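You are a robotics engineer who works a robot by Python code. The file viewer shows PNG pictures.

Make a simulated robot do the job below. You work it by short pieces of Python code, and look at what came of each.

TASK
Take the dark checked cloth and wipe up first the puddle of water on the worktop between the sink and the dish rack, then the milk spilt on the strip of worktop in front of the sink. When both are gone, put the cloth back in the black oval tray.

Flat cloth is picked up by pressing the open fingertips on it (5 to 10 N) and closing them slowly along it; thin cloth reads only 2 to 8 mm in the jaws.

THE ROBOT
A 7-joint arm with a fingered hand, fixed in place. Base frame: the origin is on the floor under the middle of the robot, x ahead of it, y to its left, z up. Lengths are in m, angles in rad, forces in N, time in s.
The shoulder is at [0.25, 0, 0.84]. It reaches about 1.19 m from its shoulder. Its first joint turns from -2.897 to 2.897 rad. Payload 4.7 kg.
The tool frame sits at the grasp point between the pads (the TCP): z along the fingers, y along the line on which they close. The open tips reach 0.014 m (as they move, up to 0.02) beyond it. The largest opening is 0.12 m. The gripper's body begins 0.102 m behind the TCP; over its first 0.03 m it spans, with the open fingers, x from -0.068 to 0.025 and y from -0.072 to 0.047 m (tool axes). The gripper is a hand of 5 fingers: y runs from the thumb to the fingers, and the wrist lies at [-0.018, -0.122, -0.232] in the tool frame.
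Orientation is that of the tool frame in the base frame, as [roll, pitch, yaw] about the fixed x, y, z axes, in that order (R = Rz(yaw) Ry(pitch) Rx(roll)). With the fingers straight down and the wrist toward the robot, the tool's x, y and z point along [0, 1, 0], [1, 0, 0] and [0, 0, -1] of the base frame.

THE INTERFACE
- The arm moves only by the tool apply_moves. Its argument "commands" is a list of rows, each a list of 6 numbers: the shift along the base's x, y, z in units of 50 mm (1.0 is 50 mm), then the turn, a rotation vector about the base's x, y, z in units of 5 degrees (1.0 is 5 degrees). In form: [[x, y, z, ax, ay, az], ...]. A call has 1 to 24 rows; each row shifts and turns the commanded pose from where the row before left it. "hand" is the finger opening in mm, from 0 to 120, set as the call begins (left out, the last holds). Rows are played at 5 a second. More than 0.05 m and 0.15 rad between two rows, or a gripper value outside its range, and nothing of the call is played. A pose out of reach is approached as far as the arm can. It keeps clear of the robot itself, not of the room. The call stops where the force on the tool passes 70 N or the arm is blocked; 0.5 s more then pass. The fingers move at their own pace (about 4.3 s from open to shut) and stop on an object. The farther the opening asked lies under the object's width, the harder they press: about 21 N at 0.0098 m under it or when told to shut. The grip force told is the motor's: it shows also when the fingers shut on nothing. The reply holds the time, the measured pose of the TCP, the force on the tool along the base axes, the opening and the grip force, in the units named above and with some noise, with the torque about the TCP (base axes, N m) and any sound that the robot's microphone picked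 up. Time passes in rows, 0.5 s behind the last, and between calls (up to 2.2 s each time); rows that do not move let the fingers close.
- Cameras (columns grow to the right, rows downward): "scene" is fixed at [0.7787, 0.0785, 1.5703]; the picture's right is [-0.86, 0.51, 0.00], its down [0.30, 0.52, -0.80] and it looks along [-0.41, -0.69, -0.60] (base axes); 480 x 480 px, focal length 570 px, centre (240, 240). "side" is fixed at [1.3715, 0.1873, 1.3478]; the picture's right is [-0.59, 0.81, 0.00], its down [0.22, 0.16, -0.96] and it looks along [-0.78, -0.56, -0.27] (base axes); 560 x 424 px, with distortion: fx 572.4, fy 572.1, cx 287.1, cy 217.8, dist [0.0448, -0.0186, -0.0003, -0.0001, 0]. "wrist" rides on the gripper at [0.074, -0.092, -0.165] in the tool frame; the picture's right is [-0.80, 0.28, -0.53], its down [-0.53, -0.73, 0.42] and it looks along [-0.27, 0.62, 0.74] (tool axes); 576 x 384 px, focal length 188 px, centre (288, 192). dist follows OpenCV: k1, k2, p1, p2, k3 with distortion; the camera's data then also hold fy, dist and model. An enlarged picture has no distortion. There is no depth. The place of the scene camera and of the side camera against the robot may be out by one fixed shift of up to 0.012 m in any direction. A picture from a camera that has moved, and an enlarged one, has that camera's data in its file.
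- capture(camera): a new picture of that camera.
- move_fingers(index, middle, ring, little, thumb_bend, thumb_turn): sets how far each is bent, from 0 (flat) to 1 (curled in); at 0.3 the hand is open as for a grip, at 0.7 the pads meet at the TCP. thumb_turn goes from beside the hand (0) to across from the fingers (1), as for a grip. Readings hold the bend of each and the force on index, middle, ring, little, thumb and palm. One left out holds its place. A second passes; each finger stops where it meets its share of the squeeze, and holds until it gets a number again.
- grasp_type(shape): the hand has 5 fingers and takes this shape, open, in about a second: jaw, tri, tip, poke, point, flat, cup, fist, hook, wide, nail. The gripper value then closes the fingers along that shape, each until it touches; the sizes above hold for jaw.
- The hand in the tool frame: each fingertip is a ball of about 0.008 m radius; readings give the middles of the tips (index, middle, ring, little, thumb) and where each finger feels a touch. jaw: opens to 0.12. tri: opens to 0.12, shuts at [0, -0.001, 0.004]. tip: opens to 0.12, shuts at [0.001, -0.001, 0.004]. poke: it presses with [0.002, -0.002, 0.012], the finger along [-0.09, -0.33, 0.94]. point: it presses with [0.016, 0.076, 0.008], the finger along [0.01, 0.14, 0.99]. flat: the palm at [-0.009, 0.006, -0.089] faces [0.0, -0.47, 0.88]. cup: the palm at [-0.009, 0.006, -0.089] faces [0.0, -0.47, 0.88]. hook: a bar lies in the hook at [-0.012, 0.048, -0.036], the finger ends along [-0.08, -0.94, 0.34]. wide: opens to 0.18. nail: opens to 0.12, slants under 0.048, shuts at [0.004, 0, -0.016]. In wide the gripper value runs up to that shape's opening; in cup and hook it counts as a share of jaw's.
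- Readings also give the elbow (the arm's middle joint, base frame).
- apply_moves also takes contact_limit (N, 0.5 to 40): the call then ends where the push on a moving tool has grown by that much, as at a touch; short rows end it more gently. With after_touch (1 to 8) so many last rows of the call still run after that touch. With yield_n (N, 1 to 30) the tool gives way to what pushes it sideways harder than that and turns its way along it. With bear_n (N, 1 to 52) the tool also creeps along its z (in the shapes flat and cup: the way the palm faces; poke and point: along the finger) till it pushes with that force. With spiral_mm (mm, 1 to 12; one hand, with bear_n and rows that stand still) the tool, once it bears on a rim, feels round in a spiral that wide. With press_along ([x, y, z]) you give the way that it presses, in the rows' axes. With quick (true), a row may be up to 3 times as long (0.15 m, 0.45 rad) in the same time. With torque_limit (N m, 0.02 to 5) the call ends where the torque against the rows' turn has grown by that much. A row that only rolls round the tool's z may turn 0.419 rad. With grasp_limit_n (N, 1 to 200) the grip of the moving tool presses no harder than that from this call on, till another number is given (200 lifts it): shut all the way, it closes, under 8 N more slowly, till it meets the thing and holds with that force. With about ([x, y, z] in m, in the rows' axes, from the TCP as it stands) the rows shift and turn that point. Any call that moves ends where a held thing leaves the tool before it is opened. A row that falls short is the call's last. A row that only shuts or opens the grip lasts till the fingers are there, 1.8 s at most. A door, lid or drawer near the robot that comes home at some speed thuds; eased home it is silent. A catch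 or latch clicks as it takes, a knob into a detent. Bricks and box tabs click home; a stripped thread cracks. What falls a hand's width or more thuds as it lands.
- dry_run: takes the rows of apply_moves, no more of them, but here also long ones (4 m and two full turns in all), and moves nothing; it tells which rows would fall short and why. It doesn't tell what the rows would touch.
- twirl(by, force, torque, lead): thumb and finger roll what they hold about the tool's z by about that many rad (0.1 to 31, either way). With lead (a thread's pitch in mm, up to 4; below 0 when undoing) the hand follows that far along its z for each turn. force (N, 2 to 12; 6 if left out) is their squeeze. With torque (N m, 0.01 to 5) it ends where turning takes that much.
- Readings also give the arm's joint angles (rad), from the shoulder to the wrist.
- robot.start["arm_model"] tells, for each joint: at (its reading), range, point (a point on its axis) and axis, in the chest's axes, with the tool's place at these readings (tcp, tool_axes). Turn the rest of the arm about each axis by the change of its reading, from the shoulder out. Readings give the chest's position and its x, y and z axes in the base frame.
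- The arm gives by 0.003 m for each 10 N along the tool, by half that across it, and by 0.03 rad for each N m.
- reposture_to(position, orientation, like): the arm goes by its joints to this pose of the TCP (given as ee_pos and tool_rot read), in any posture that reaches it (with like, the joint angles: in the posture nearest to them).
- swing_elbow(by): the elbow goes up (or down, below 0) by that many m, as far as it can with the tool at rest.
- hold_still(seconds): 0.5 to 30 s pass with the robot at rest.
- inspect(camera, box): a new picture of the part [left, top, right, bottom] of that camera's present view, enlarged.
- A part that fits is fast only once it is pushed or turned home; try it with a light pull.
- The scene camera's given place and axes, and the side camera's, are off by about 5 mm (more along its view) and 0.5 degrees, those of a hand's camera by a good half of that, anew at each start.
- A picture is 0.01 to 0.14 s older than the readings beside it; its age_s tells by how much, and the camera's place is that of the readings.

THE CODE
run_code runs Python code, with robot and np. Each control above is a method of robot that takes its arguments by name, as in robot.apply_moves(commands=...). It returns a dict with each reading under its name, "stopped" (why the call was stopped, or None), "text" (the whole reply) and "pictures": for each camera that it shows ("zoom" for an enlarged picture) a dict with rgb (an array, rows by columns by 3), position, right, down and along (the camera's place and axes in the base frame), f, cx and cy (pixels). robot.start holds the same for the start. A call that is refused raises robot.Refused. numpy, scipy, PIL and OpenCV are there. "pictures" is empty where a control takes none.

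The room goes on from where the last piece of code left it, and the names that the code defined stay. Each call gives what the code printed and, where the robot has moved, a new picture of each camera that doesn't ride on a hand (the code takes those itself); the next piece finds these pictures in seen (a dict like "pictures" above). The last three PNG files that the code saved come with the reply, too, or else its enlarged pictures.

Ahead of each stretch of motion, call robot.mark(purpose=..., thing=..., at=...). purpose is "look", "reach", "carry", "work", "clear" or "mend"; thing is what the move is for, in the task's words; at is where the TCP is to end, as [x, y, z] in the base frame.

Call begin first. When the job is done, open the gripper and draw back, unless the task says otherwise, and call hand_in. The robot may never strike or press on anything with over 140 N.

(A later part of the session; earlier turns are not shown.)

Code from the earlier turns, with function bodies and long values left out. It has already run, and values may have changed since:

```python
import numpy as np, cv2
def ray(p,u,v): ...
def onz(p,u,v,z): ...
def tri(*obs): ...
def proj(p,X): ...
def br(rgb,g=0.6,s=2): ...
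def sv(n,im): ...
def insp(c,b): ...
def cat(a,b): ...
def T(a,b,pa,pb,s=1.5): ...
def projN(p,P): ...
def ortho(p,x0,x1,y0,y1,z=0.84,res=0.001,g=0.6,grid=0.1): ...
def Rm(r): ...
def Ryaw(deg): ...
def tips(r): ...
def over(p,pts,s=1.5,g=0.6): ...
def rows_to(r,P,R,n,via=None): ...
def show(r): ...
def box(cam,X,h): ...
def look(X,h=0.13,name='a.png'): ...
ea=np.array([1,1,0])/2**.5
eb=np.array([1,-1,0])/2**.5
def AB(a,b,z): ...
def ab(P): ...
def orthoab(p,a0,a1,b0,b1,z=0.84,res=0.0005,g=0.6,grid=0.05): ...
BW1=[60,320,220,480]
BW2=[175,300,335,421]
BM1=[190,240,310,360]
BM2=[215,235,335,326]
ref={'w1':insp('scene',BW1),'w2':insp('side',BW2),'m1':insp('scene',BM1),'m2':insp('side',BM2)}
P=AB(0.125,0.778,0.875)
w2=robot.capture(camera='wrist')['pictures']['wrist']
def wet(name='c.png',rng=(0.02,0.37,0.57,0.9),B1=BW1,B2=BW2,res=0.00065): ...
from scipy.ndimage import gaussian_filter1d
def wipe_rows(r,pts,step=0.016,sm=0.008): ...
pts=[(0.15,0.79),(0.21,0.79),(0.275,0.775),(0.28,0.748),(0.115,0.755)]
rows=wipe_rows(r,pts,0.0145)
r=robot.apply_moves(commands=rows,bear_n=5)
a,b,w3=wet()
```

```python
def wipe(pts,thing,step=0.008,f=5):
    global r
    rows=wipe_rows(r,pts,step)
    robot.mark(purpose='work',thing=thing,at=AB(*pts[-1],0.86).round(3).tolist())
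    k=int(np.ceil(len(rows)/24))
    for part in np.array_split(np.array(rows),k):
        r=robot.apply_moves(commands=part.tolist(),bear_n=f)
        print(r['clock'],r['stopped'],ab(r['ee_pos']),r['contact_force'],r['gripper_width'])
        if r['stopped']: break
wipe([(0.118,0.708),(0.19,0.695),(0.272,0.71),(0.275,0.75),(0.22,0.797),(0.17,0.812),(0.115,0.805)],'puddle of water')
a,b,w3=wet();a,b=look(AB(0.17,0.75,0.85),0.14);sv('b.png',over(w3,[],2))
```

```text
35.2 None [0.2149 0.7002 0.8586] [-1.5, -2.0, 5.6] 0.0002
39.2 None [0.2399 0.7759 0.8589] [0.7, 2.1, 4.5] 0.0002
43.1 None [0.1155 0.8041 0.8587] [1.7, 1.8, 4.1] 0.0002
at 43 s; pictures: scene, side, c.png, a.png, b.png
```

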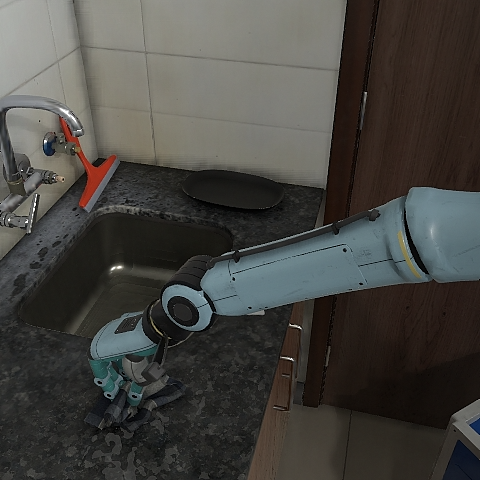

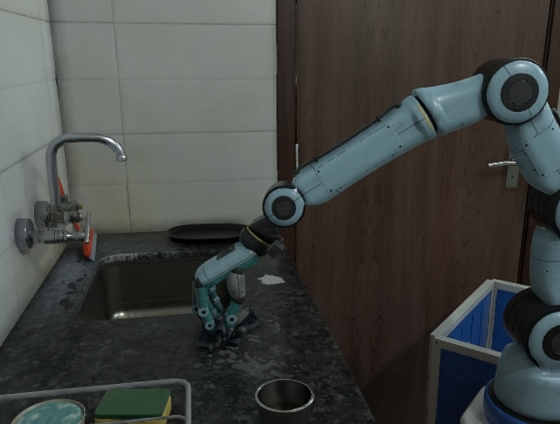

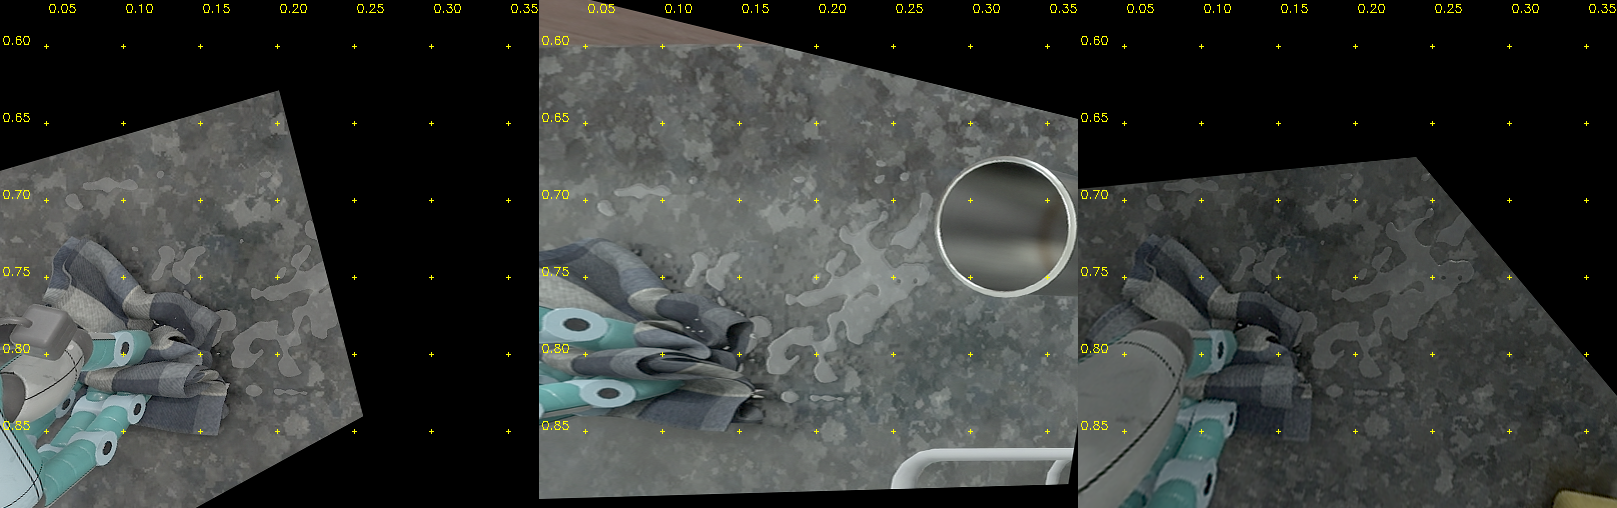

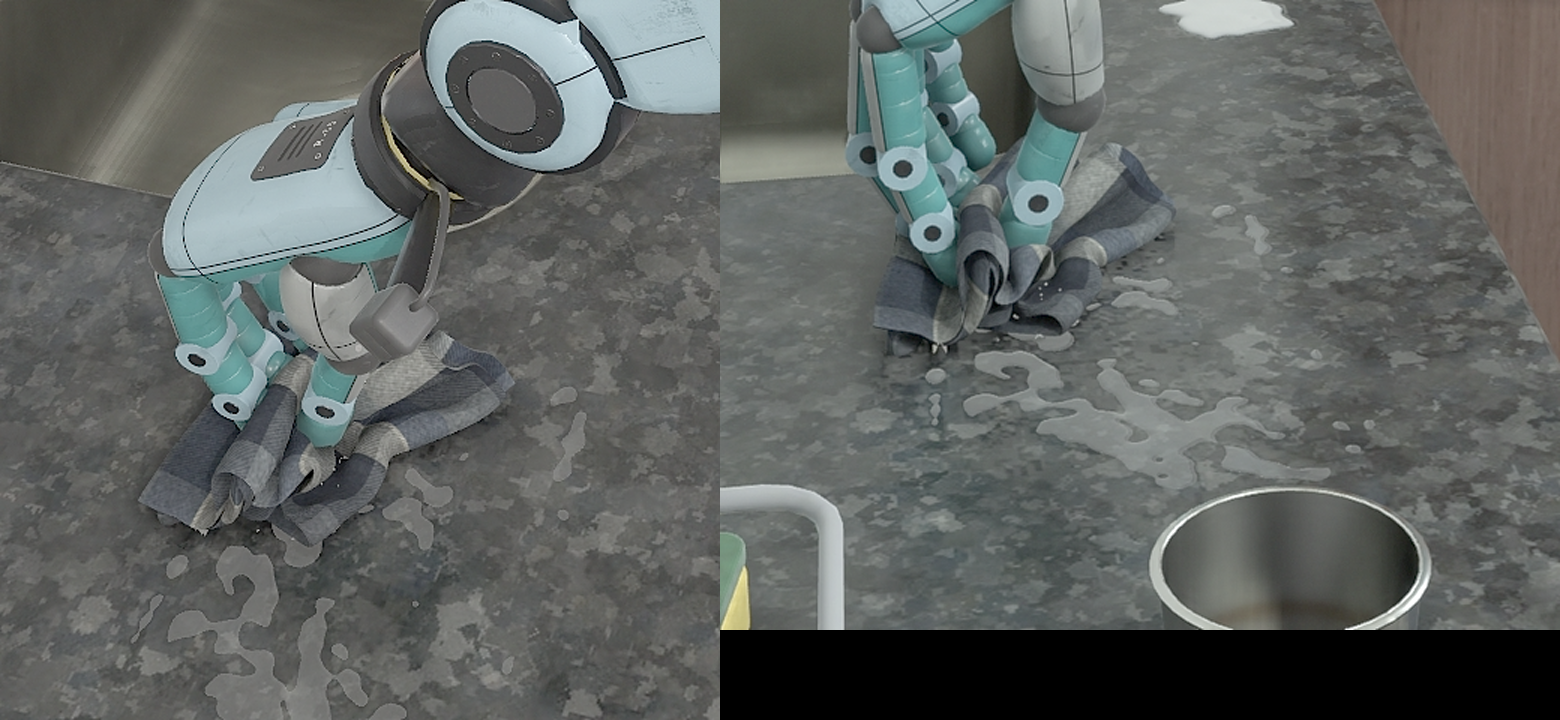

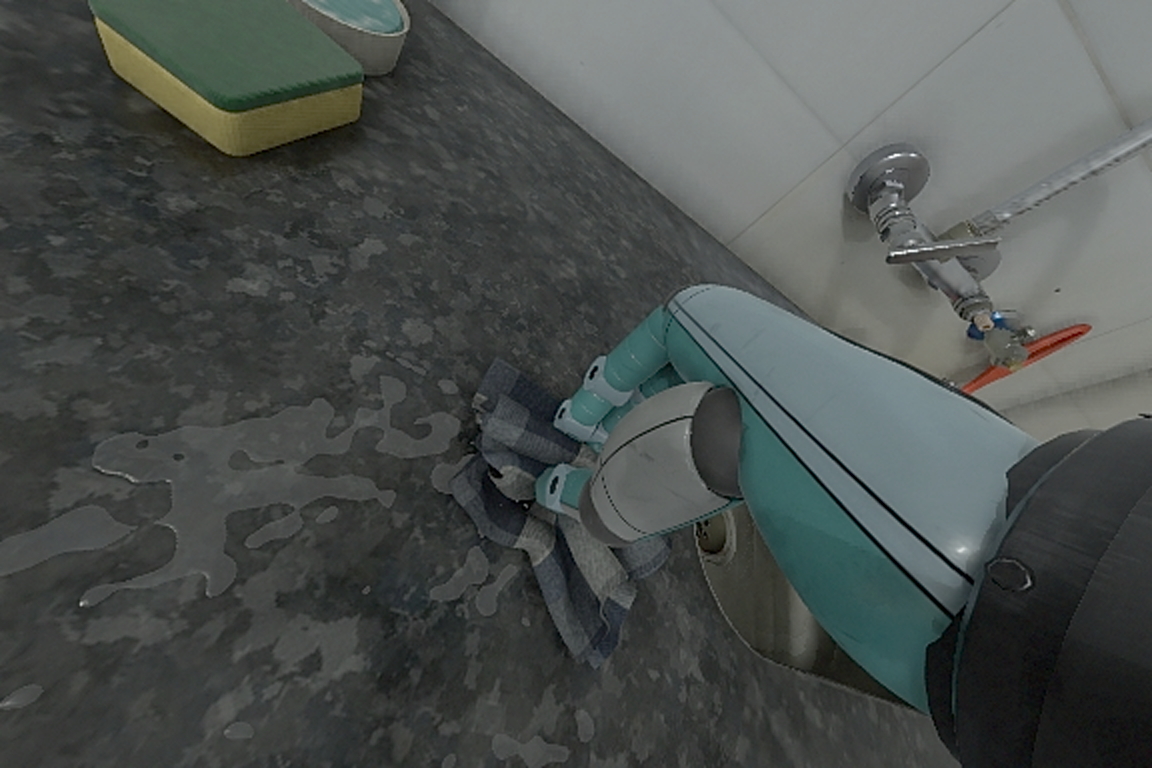

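```python
wipe([(0.21,0.808),(0.268,0.772),(0.255,0.755),(0.2,0.772),(0.13,0.76),(0.13,0.735),(0.272,0.735),(0.268,0.697),(0.075,0.70)],'puddle of water',step=0.0075)
a,b,w3=wet();a,b=look(AB(0.17,0.75,0.85),0.14);sv('b.png',over(w3,[],2))
```

```text
48.3 None [0.2555 0.7606 0.8588] [2.7, -1.6, 4.3] 0.0002
53.5 None [0.1522 0.7359 0.8584] [-1.9, -2.4, 6.6] 0.0002
58.6 None [0.2394 0.6973 0.8586] [1.9, 2.7, 5.7] 0.0002
63.6 None [0.0745 0.7004 0.8591] [2.0, 2.6, 4.2] 0.0002
at 64 s; pictures: scene, side, c.png, a.png, b.png
```

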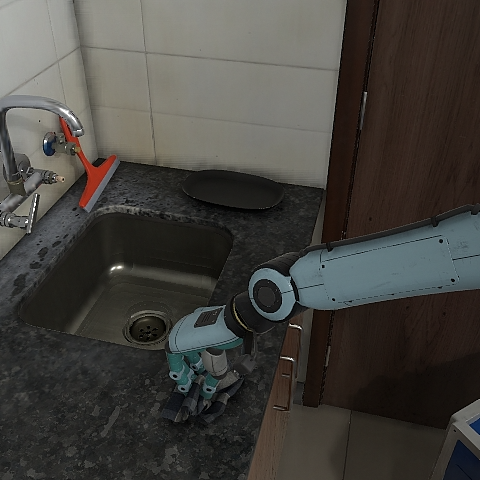

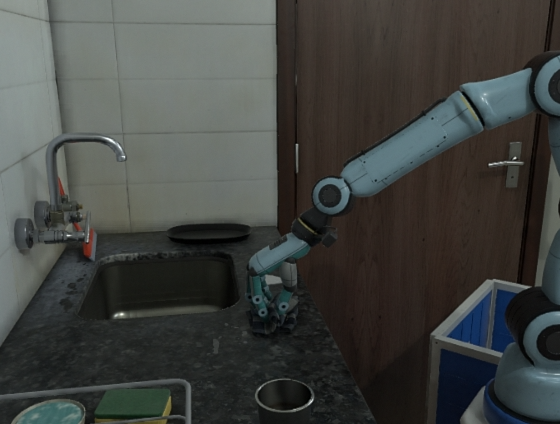

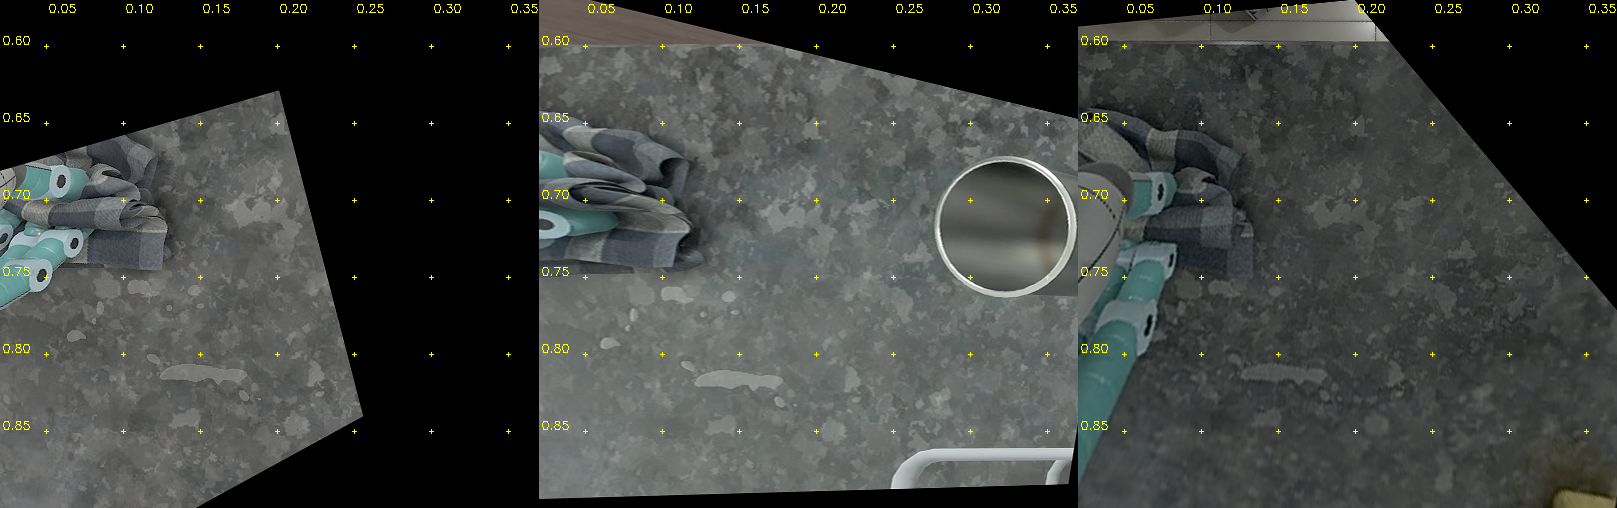

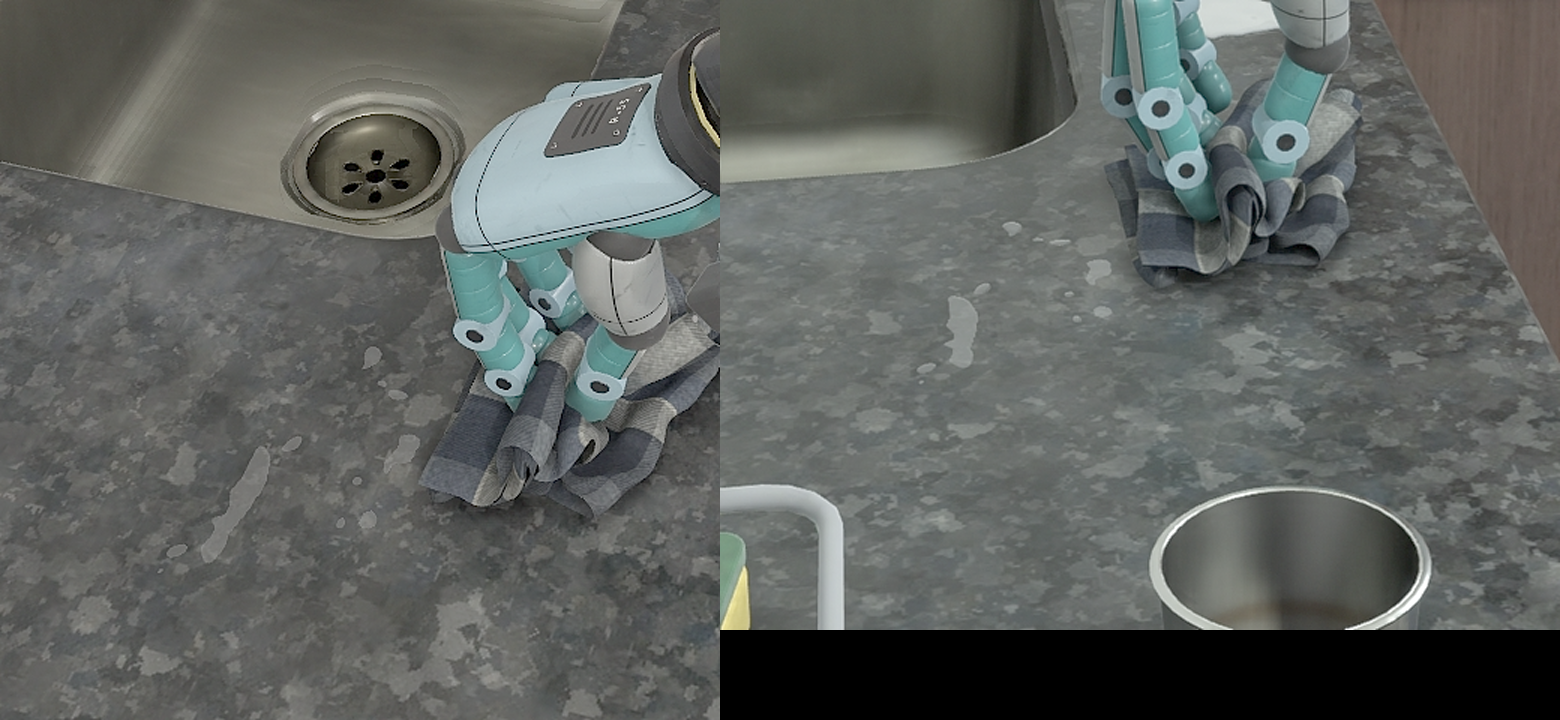

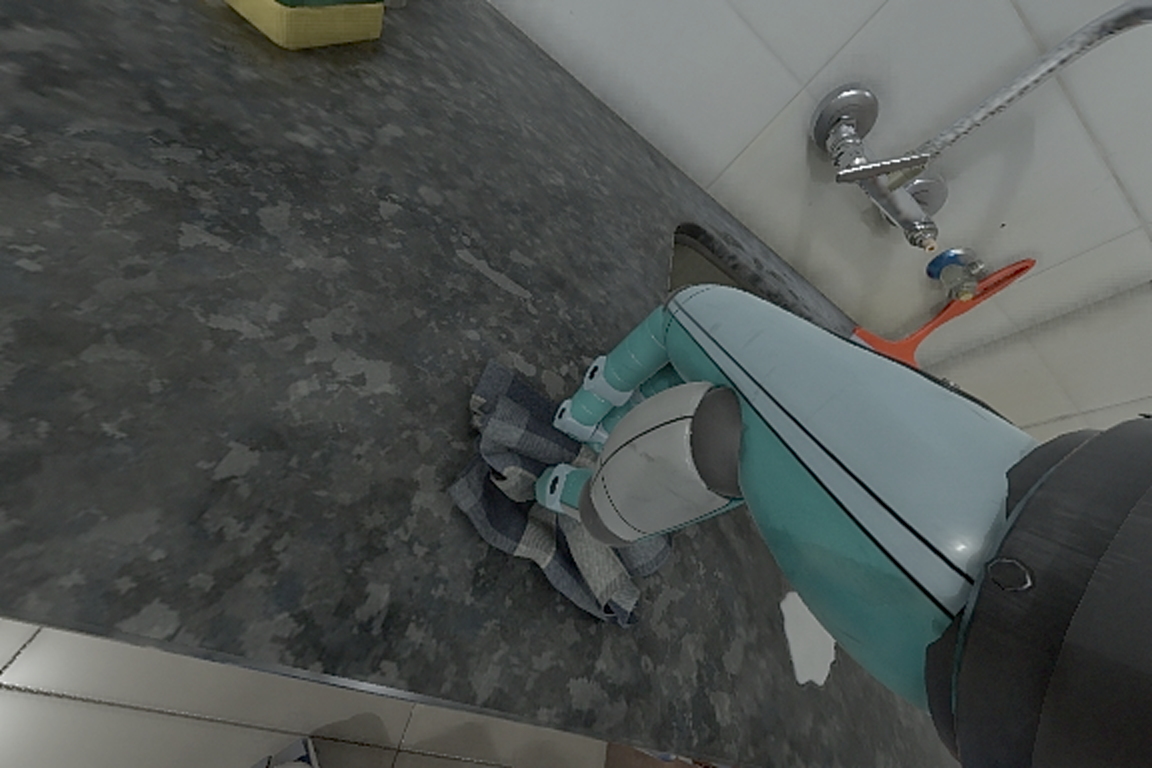

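```python
wipe([(0.085,0.80),(0.115,0.83),(0.16,0.83),(0.155,0.70)],'puddle of water',step=0.007)
a,b,w3=wet();a,b=look(AB(0.15,0.75,0.85),0.14);sv('b.png',over(w3,[],2))
```

```text
68.7 None [0.1313 0.8306 0.8581] [-1.2, -1.2, 3.7] 0.0001
73.6 None [0.1526 0.701  0.8577] [2.6, -1.8, 6.5] 0.0001
at 74 s; pictures: scene, side, c.png, a.png, b.png
```

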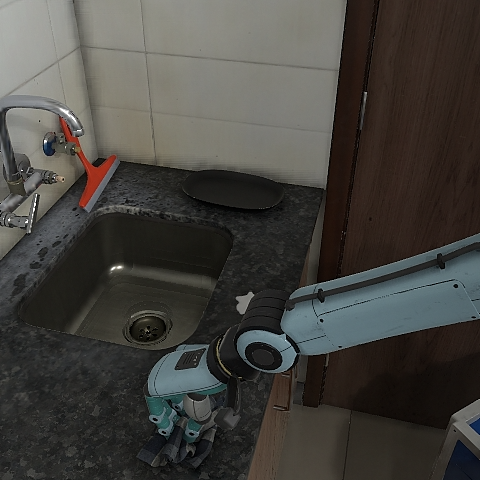

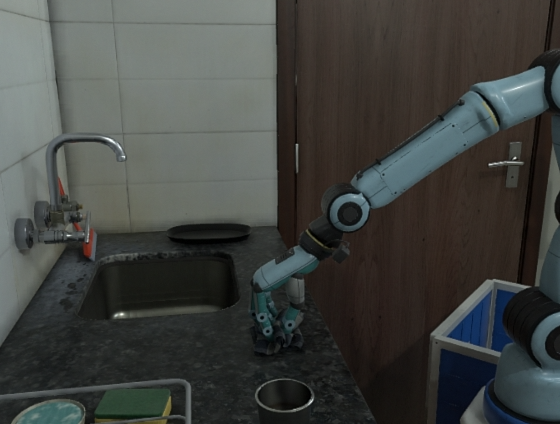

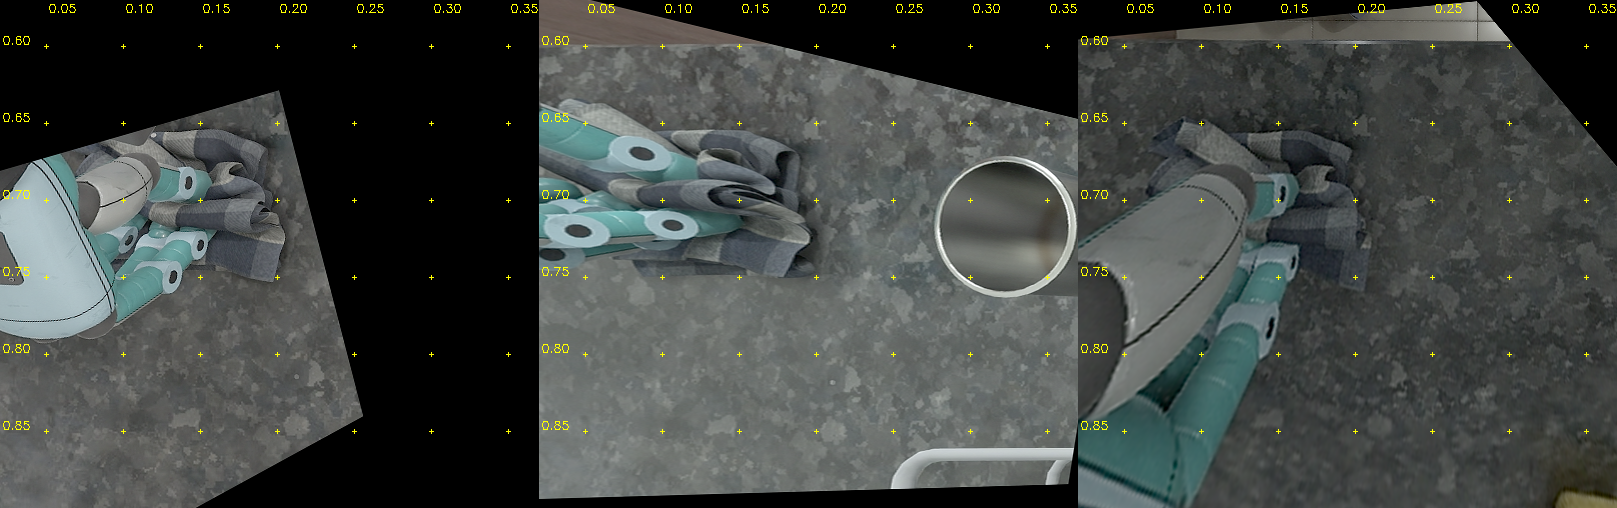

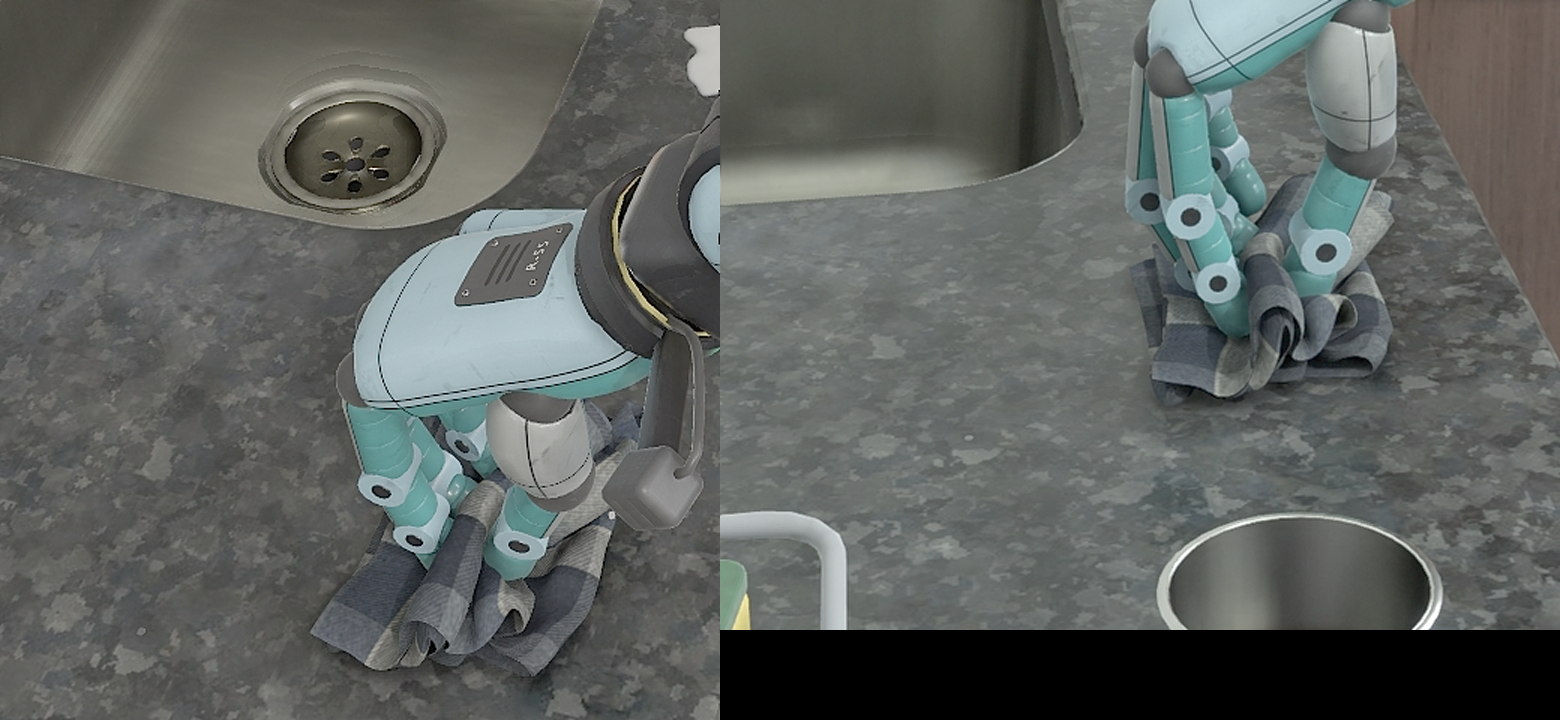

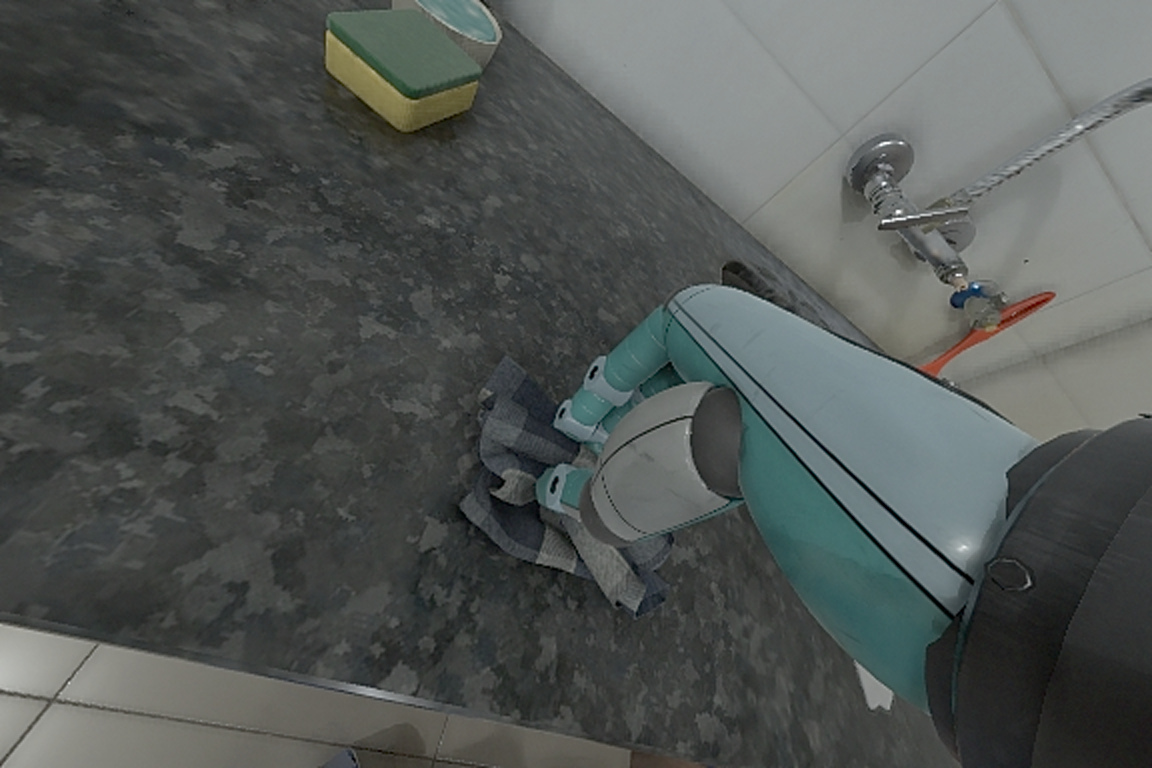

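```python
def tiles(cam,boxes,name,s=1.4):
    ims=[insp(cam,b) for b in boxes]
    def f(p):
        im=p['rgb'].astype(float);im=np.clip(im*2.2,0,255).astype(np.uint8);return cv2.resize(im,None,fx=s,fy=s,interpolation=cv2.INTER_CUBIC)
    I=[f(p) for p in ims]
    rowsI=[np.hstack(I[i:i+2]) for i in range(0,len(I),2)]
    sv(name,np.vstack(rowsI));return ims
t1=tiles('side',[[170,305,264,376],[250,305,344,376],[170,350,264,421],[250,350,344,421]],'a.png')
t2=tiles('scene',[[50,330,140,420],[130,330,220,420],[50,390,140,480],[130,390,220,480]],'b.png')
```

```text
at 74 s; pictures: a.png, b.png
```

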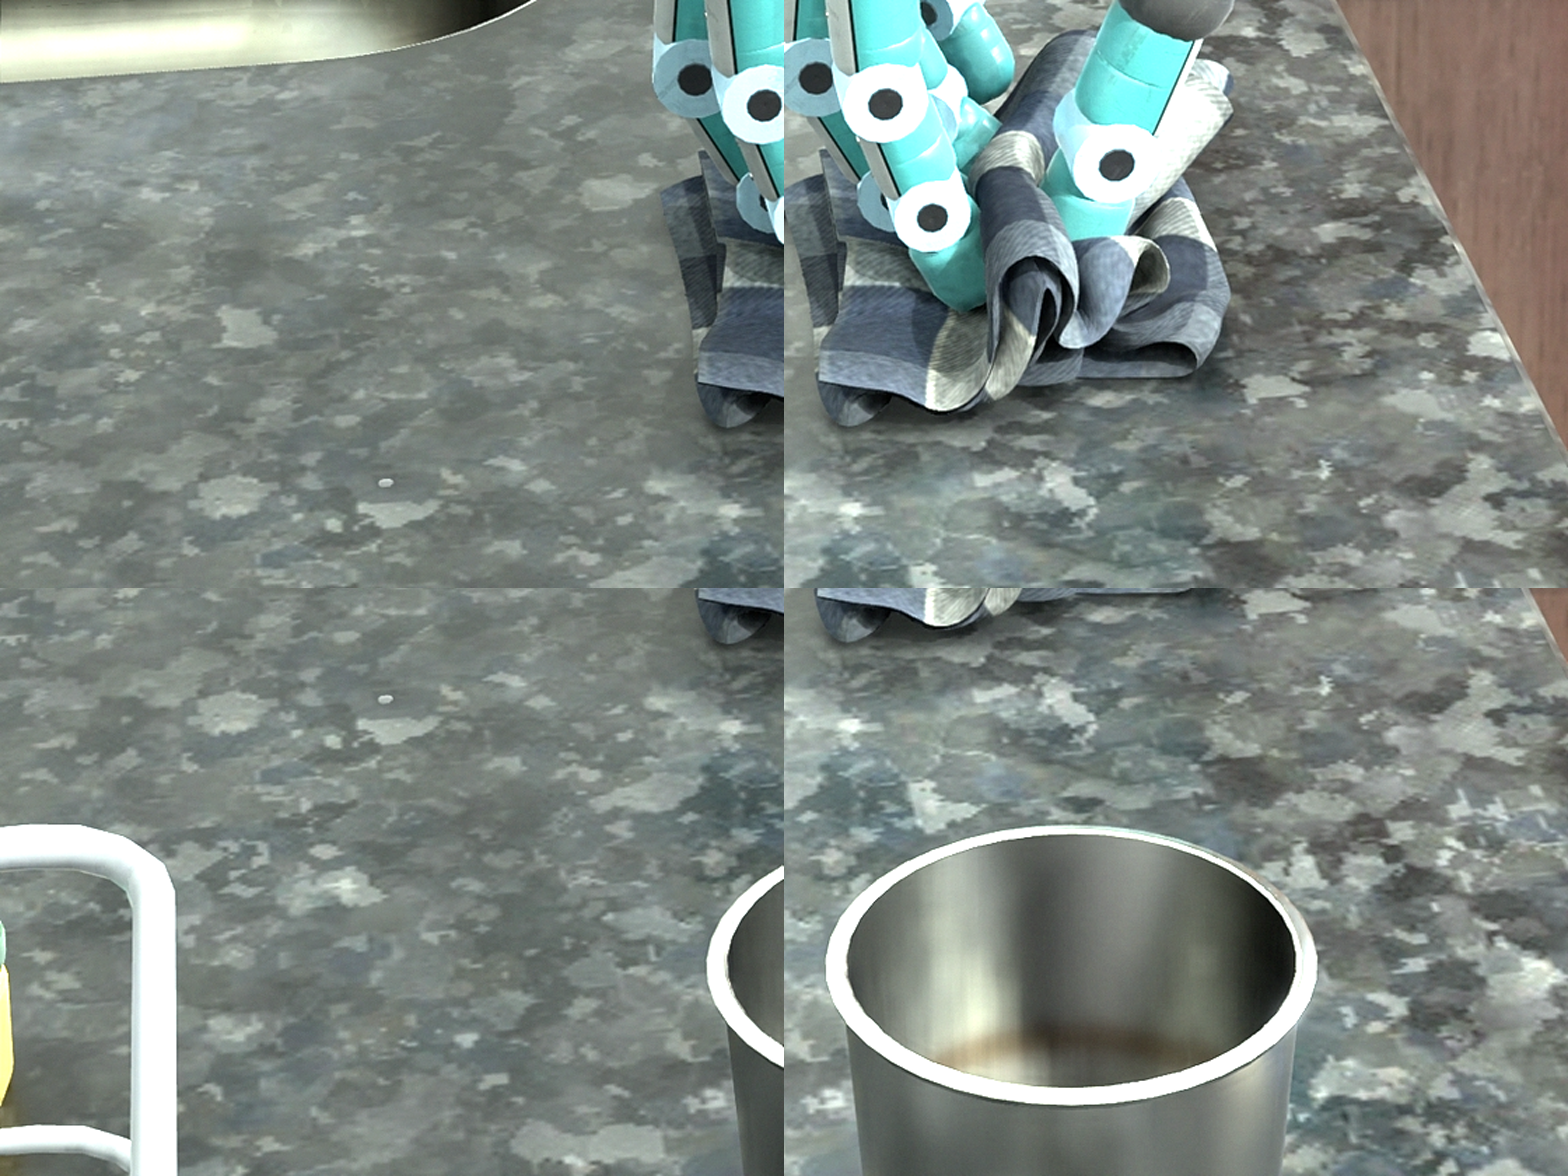

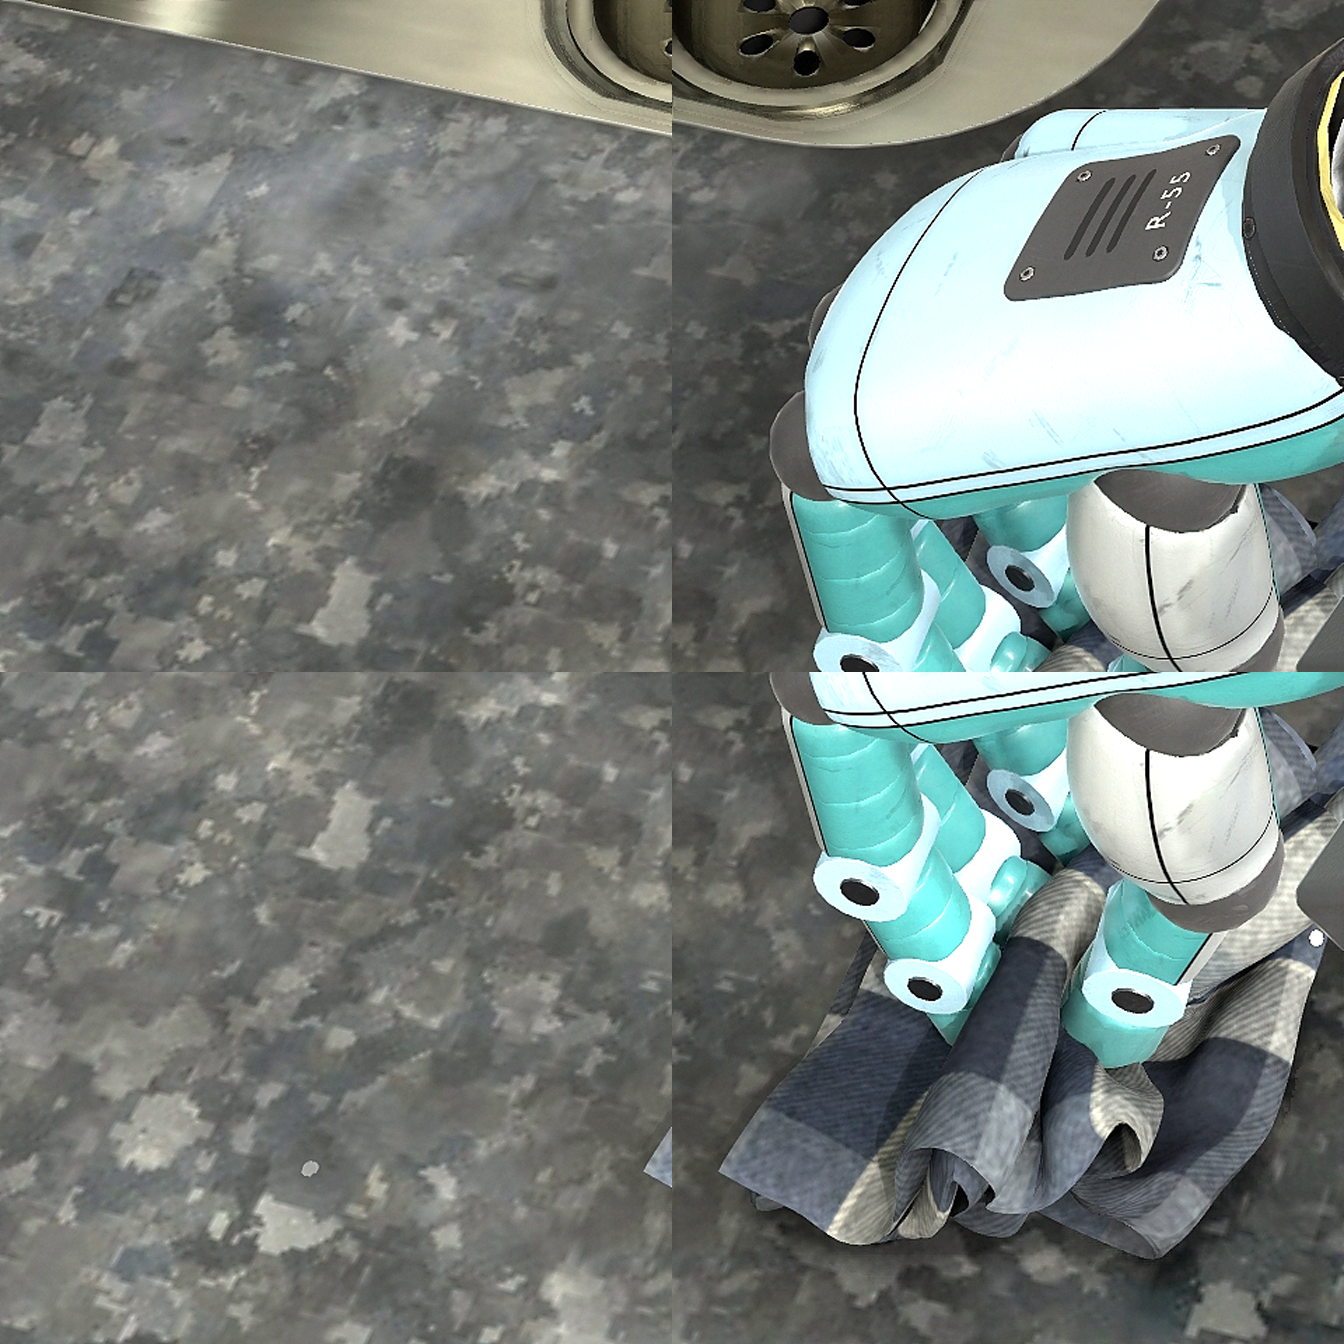

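```python
wipe([(0.195,0.75),(0.212,0.83)],'puddle of water',step=0.009)
a,b,w3=wet()
t1=tiles('side',[[170,305,264,376],[250,305,344,376],[170,350,264,421],[250,350,344,421]],'a.png')
t2=tiles('scene',[[110,330,200,420],[190,330,280,420],[110,390,200,480],[190,390,280,480]],'b.png')
```

```text
77.6 None [0.2145 0.8274 0.8569] [-1.8, 0.6, 4.1] 0.0001
at 78 s; pictures: scene, side, c.png, a.png, b.png
```

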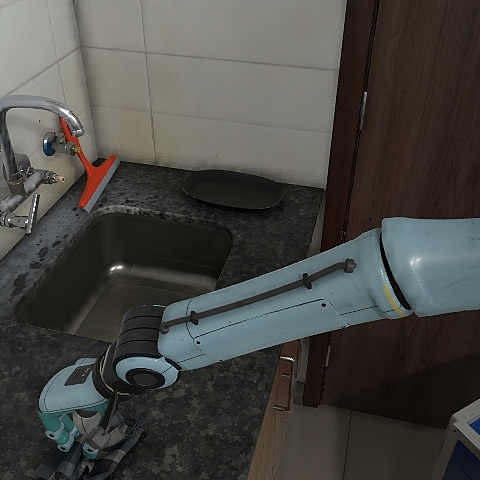

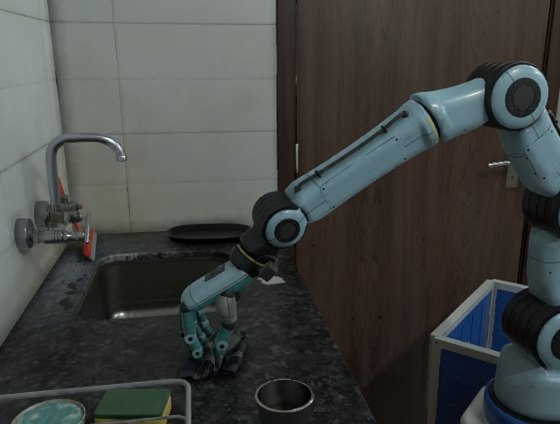

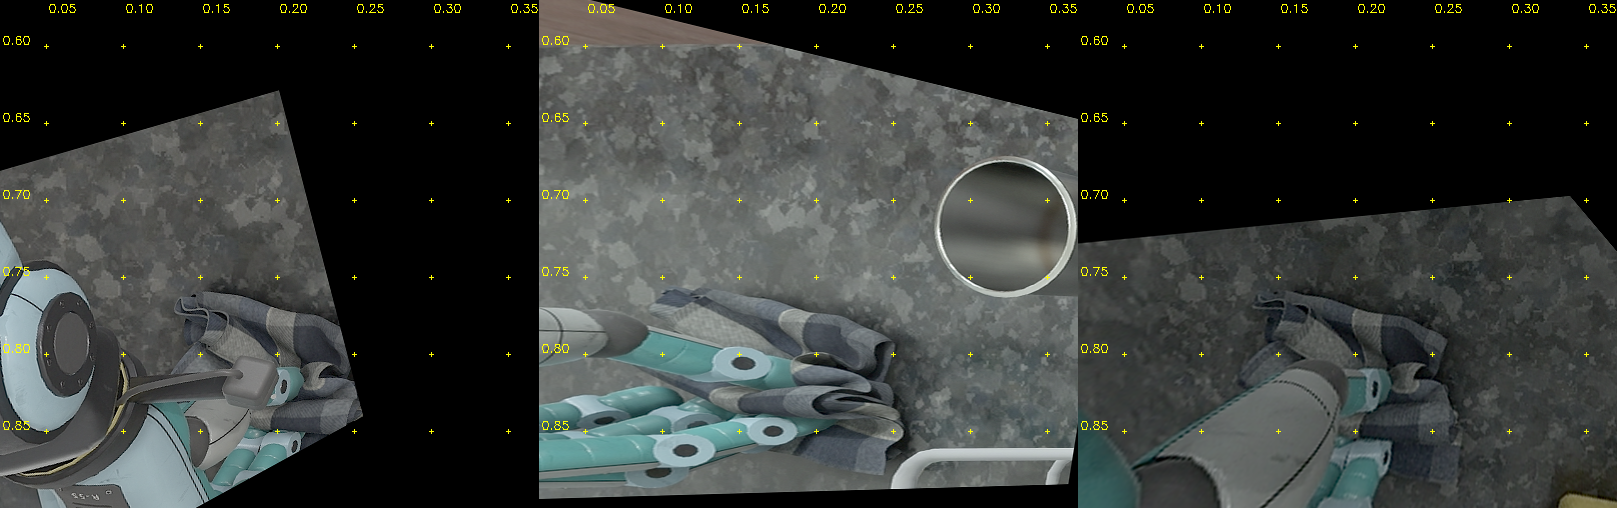

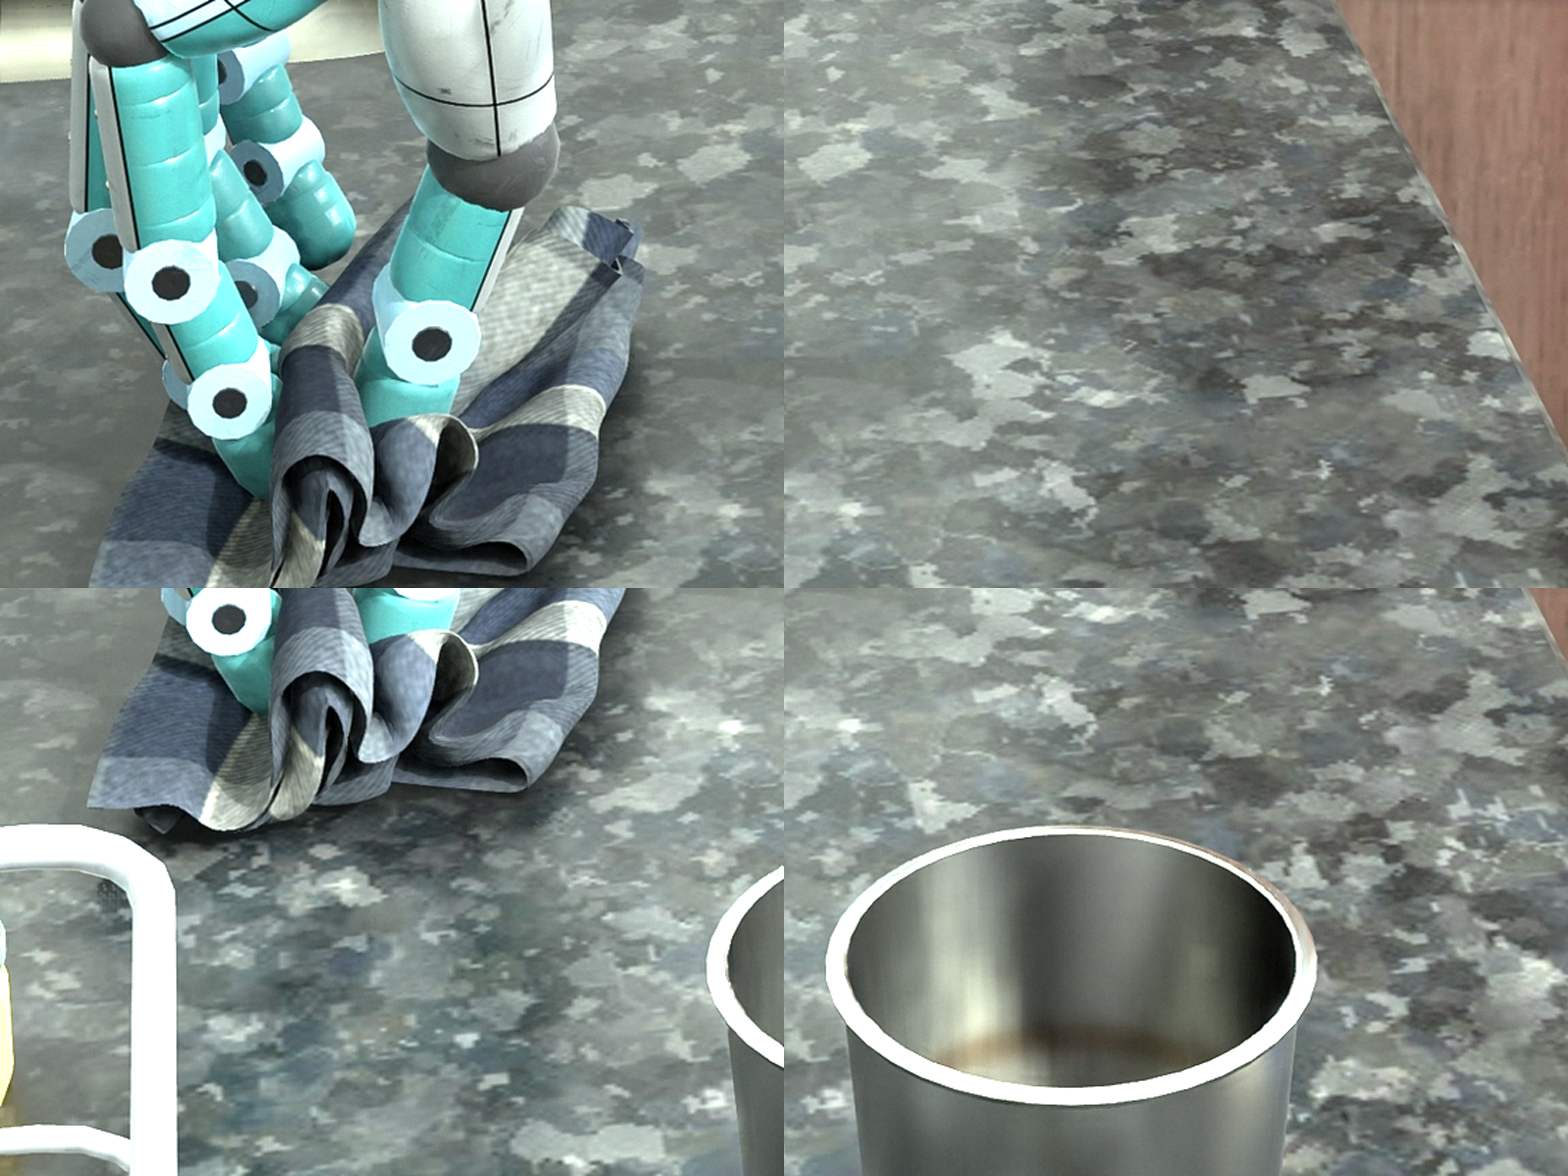

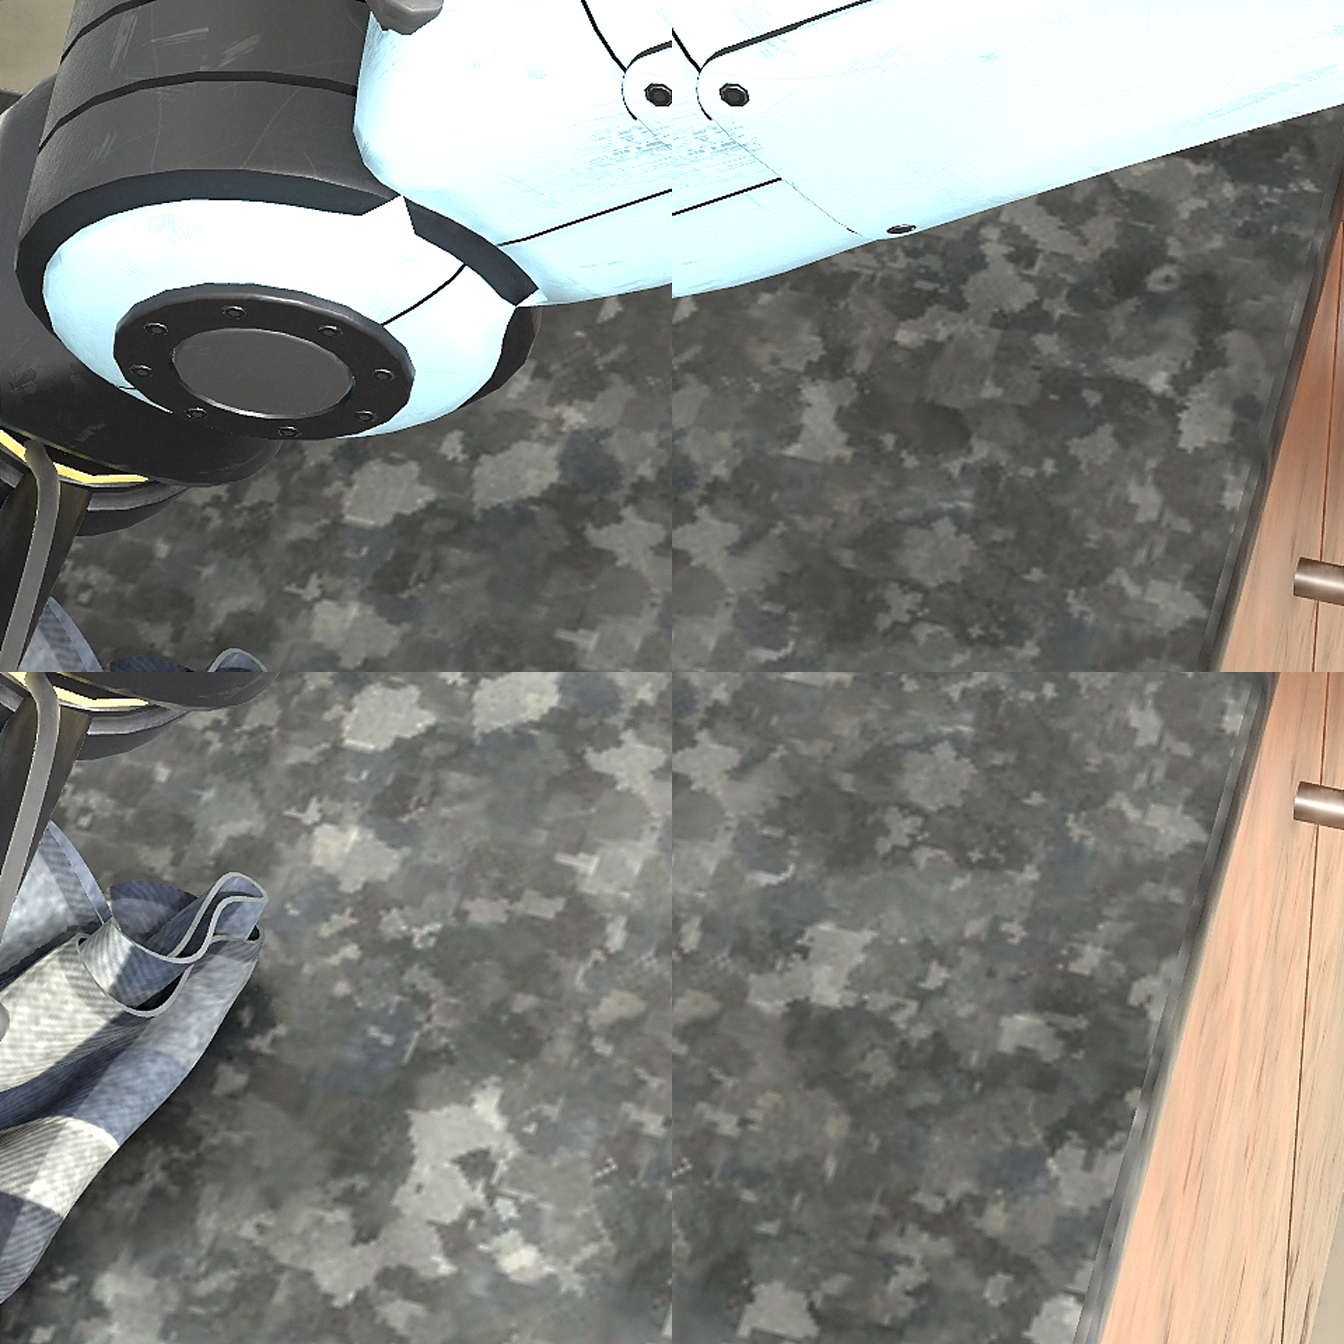

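```python
robot.mark(purpose='carry',thing='dark checked cloth to the spilt milk',at=AB(-0.085,0.677,0.86).round(3).tolist())
rows=rows_to(r,AB(-0.075,0.68,0.935),Ryaw(-50),14,via=[AB(0.214,0.827,0.98),AB(0.0,0.70,0.98)])
r=robot.apply_moves(commands=rows);show(r)
t1=tiles('side',[[170,305,264,376],[250,305,344,376],[170,350,264,421],[250,350,344,421]],'a.png')
a,b=look(AB(-0.1,0.68,0.88),0.13,'b.png')
MR=(-0.30,0.05,0.56,0.80)
sv('c.png',cat(orthoab(ref['m1'],*MR),orthoab(ref['m2'],*MR)))
```

```text
stopped None; clock 80.9; ee_pos [0.4253, -0.5333, 0.9329]; tool_rot [3.14, -0.003, 0.701]; contact_force [1.0, 0.1, -1.1]; torque [-0.01, 0.0, -0.04]; gripper_width 0.0001; grasp_force 20.8; finger forces [0.0, 0.0, 0.0, 0.0, 0.0, 0.0]; bend [0.69, 0.7, 0.71, 0.71, 0.68, 1.0];
at 81 s; pictures: scene, side, a.png, b.png, c.png
```

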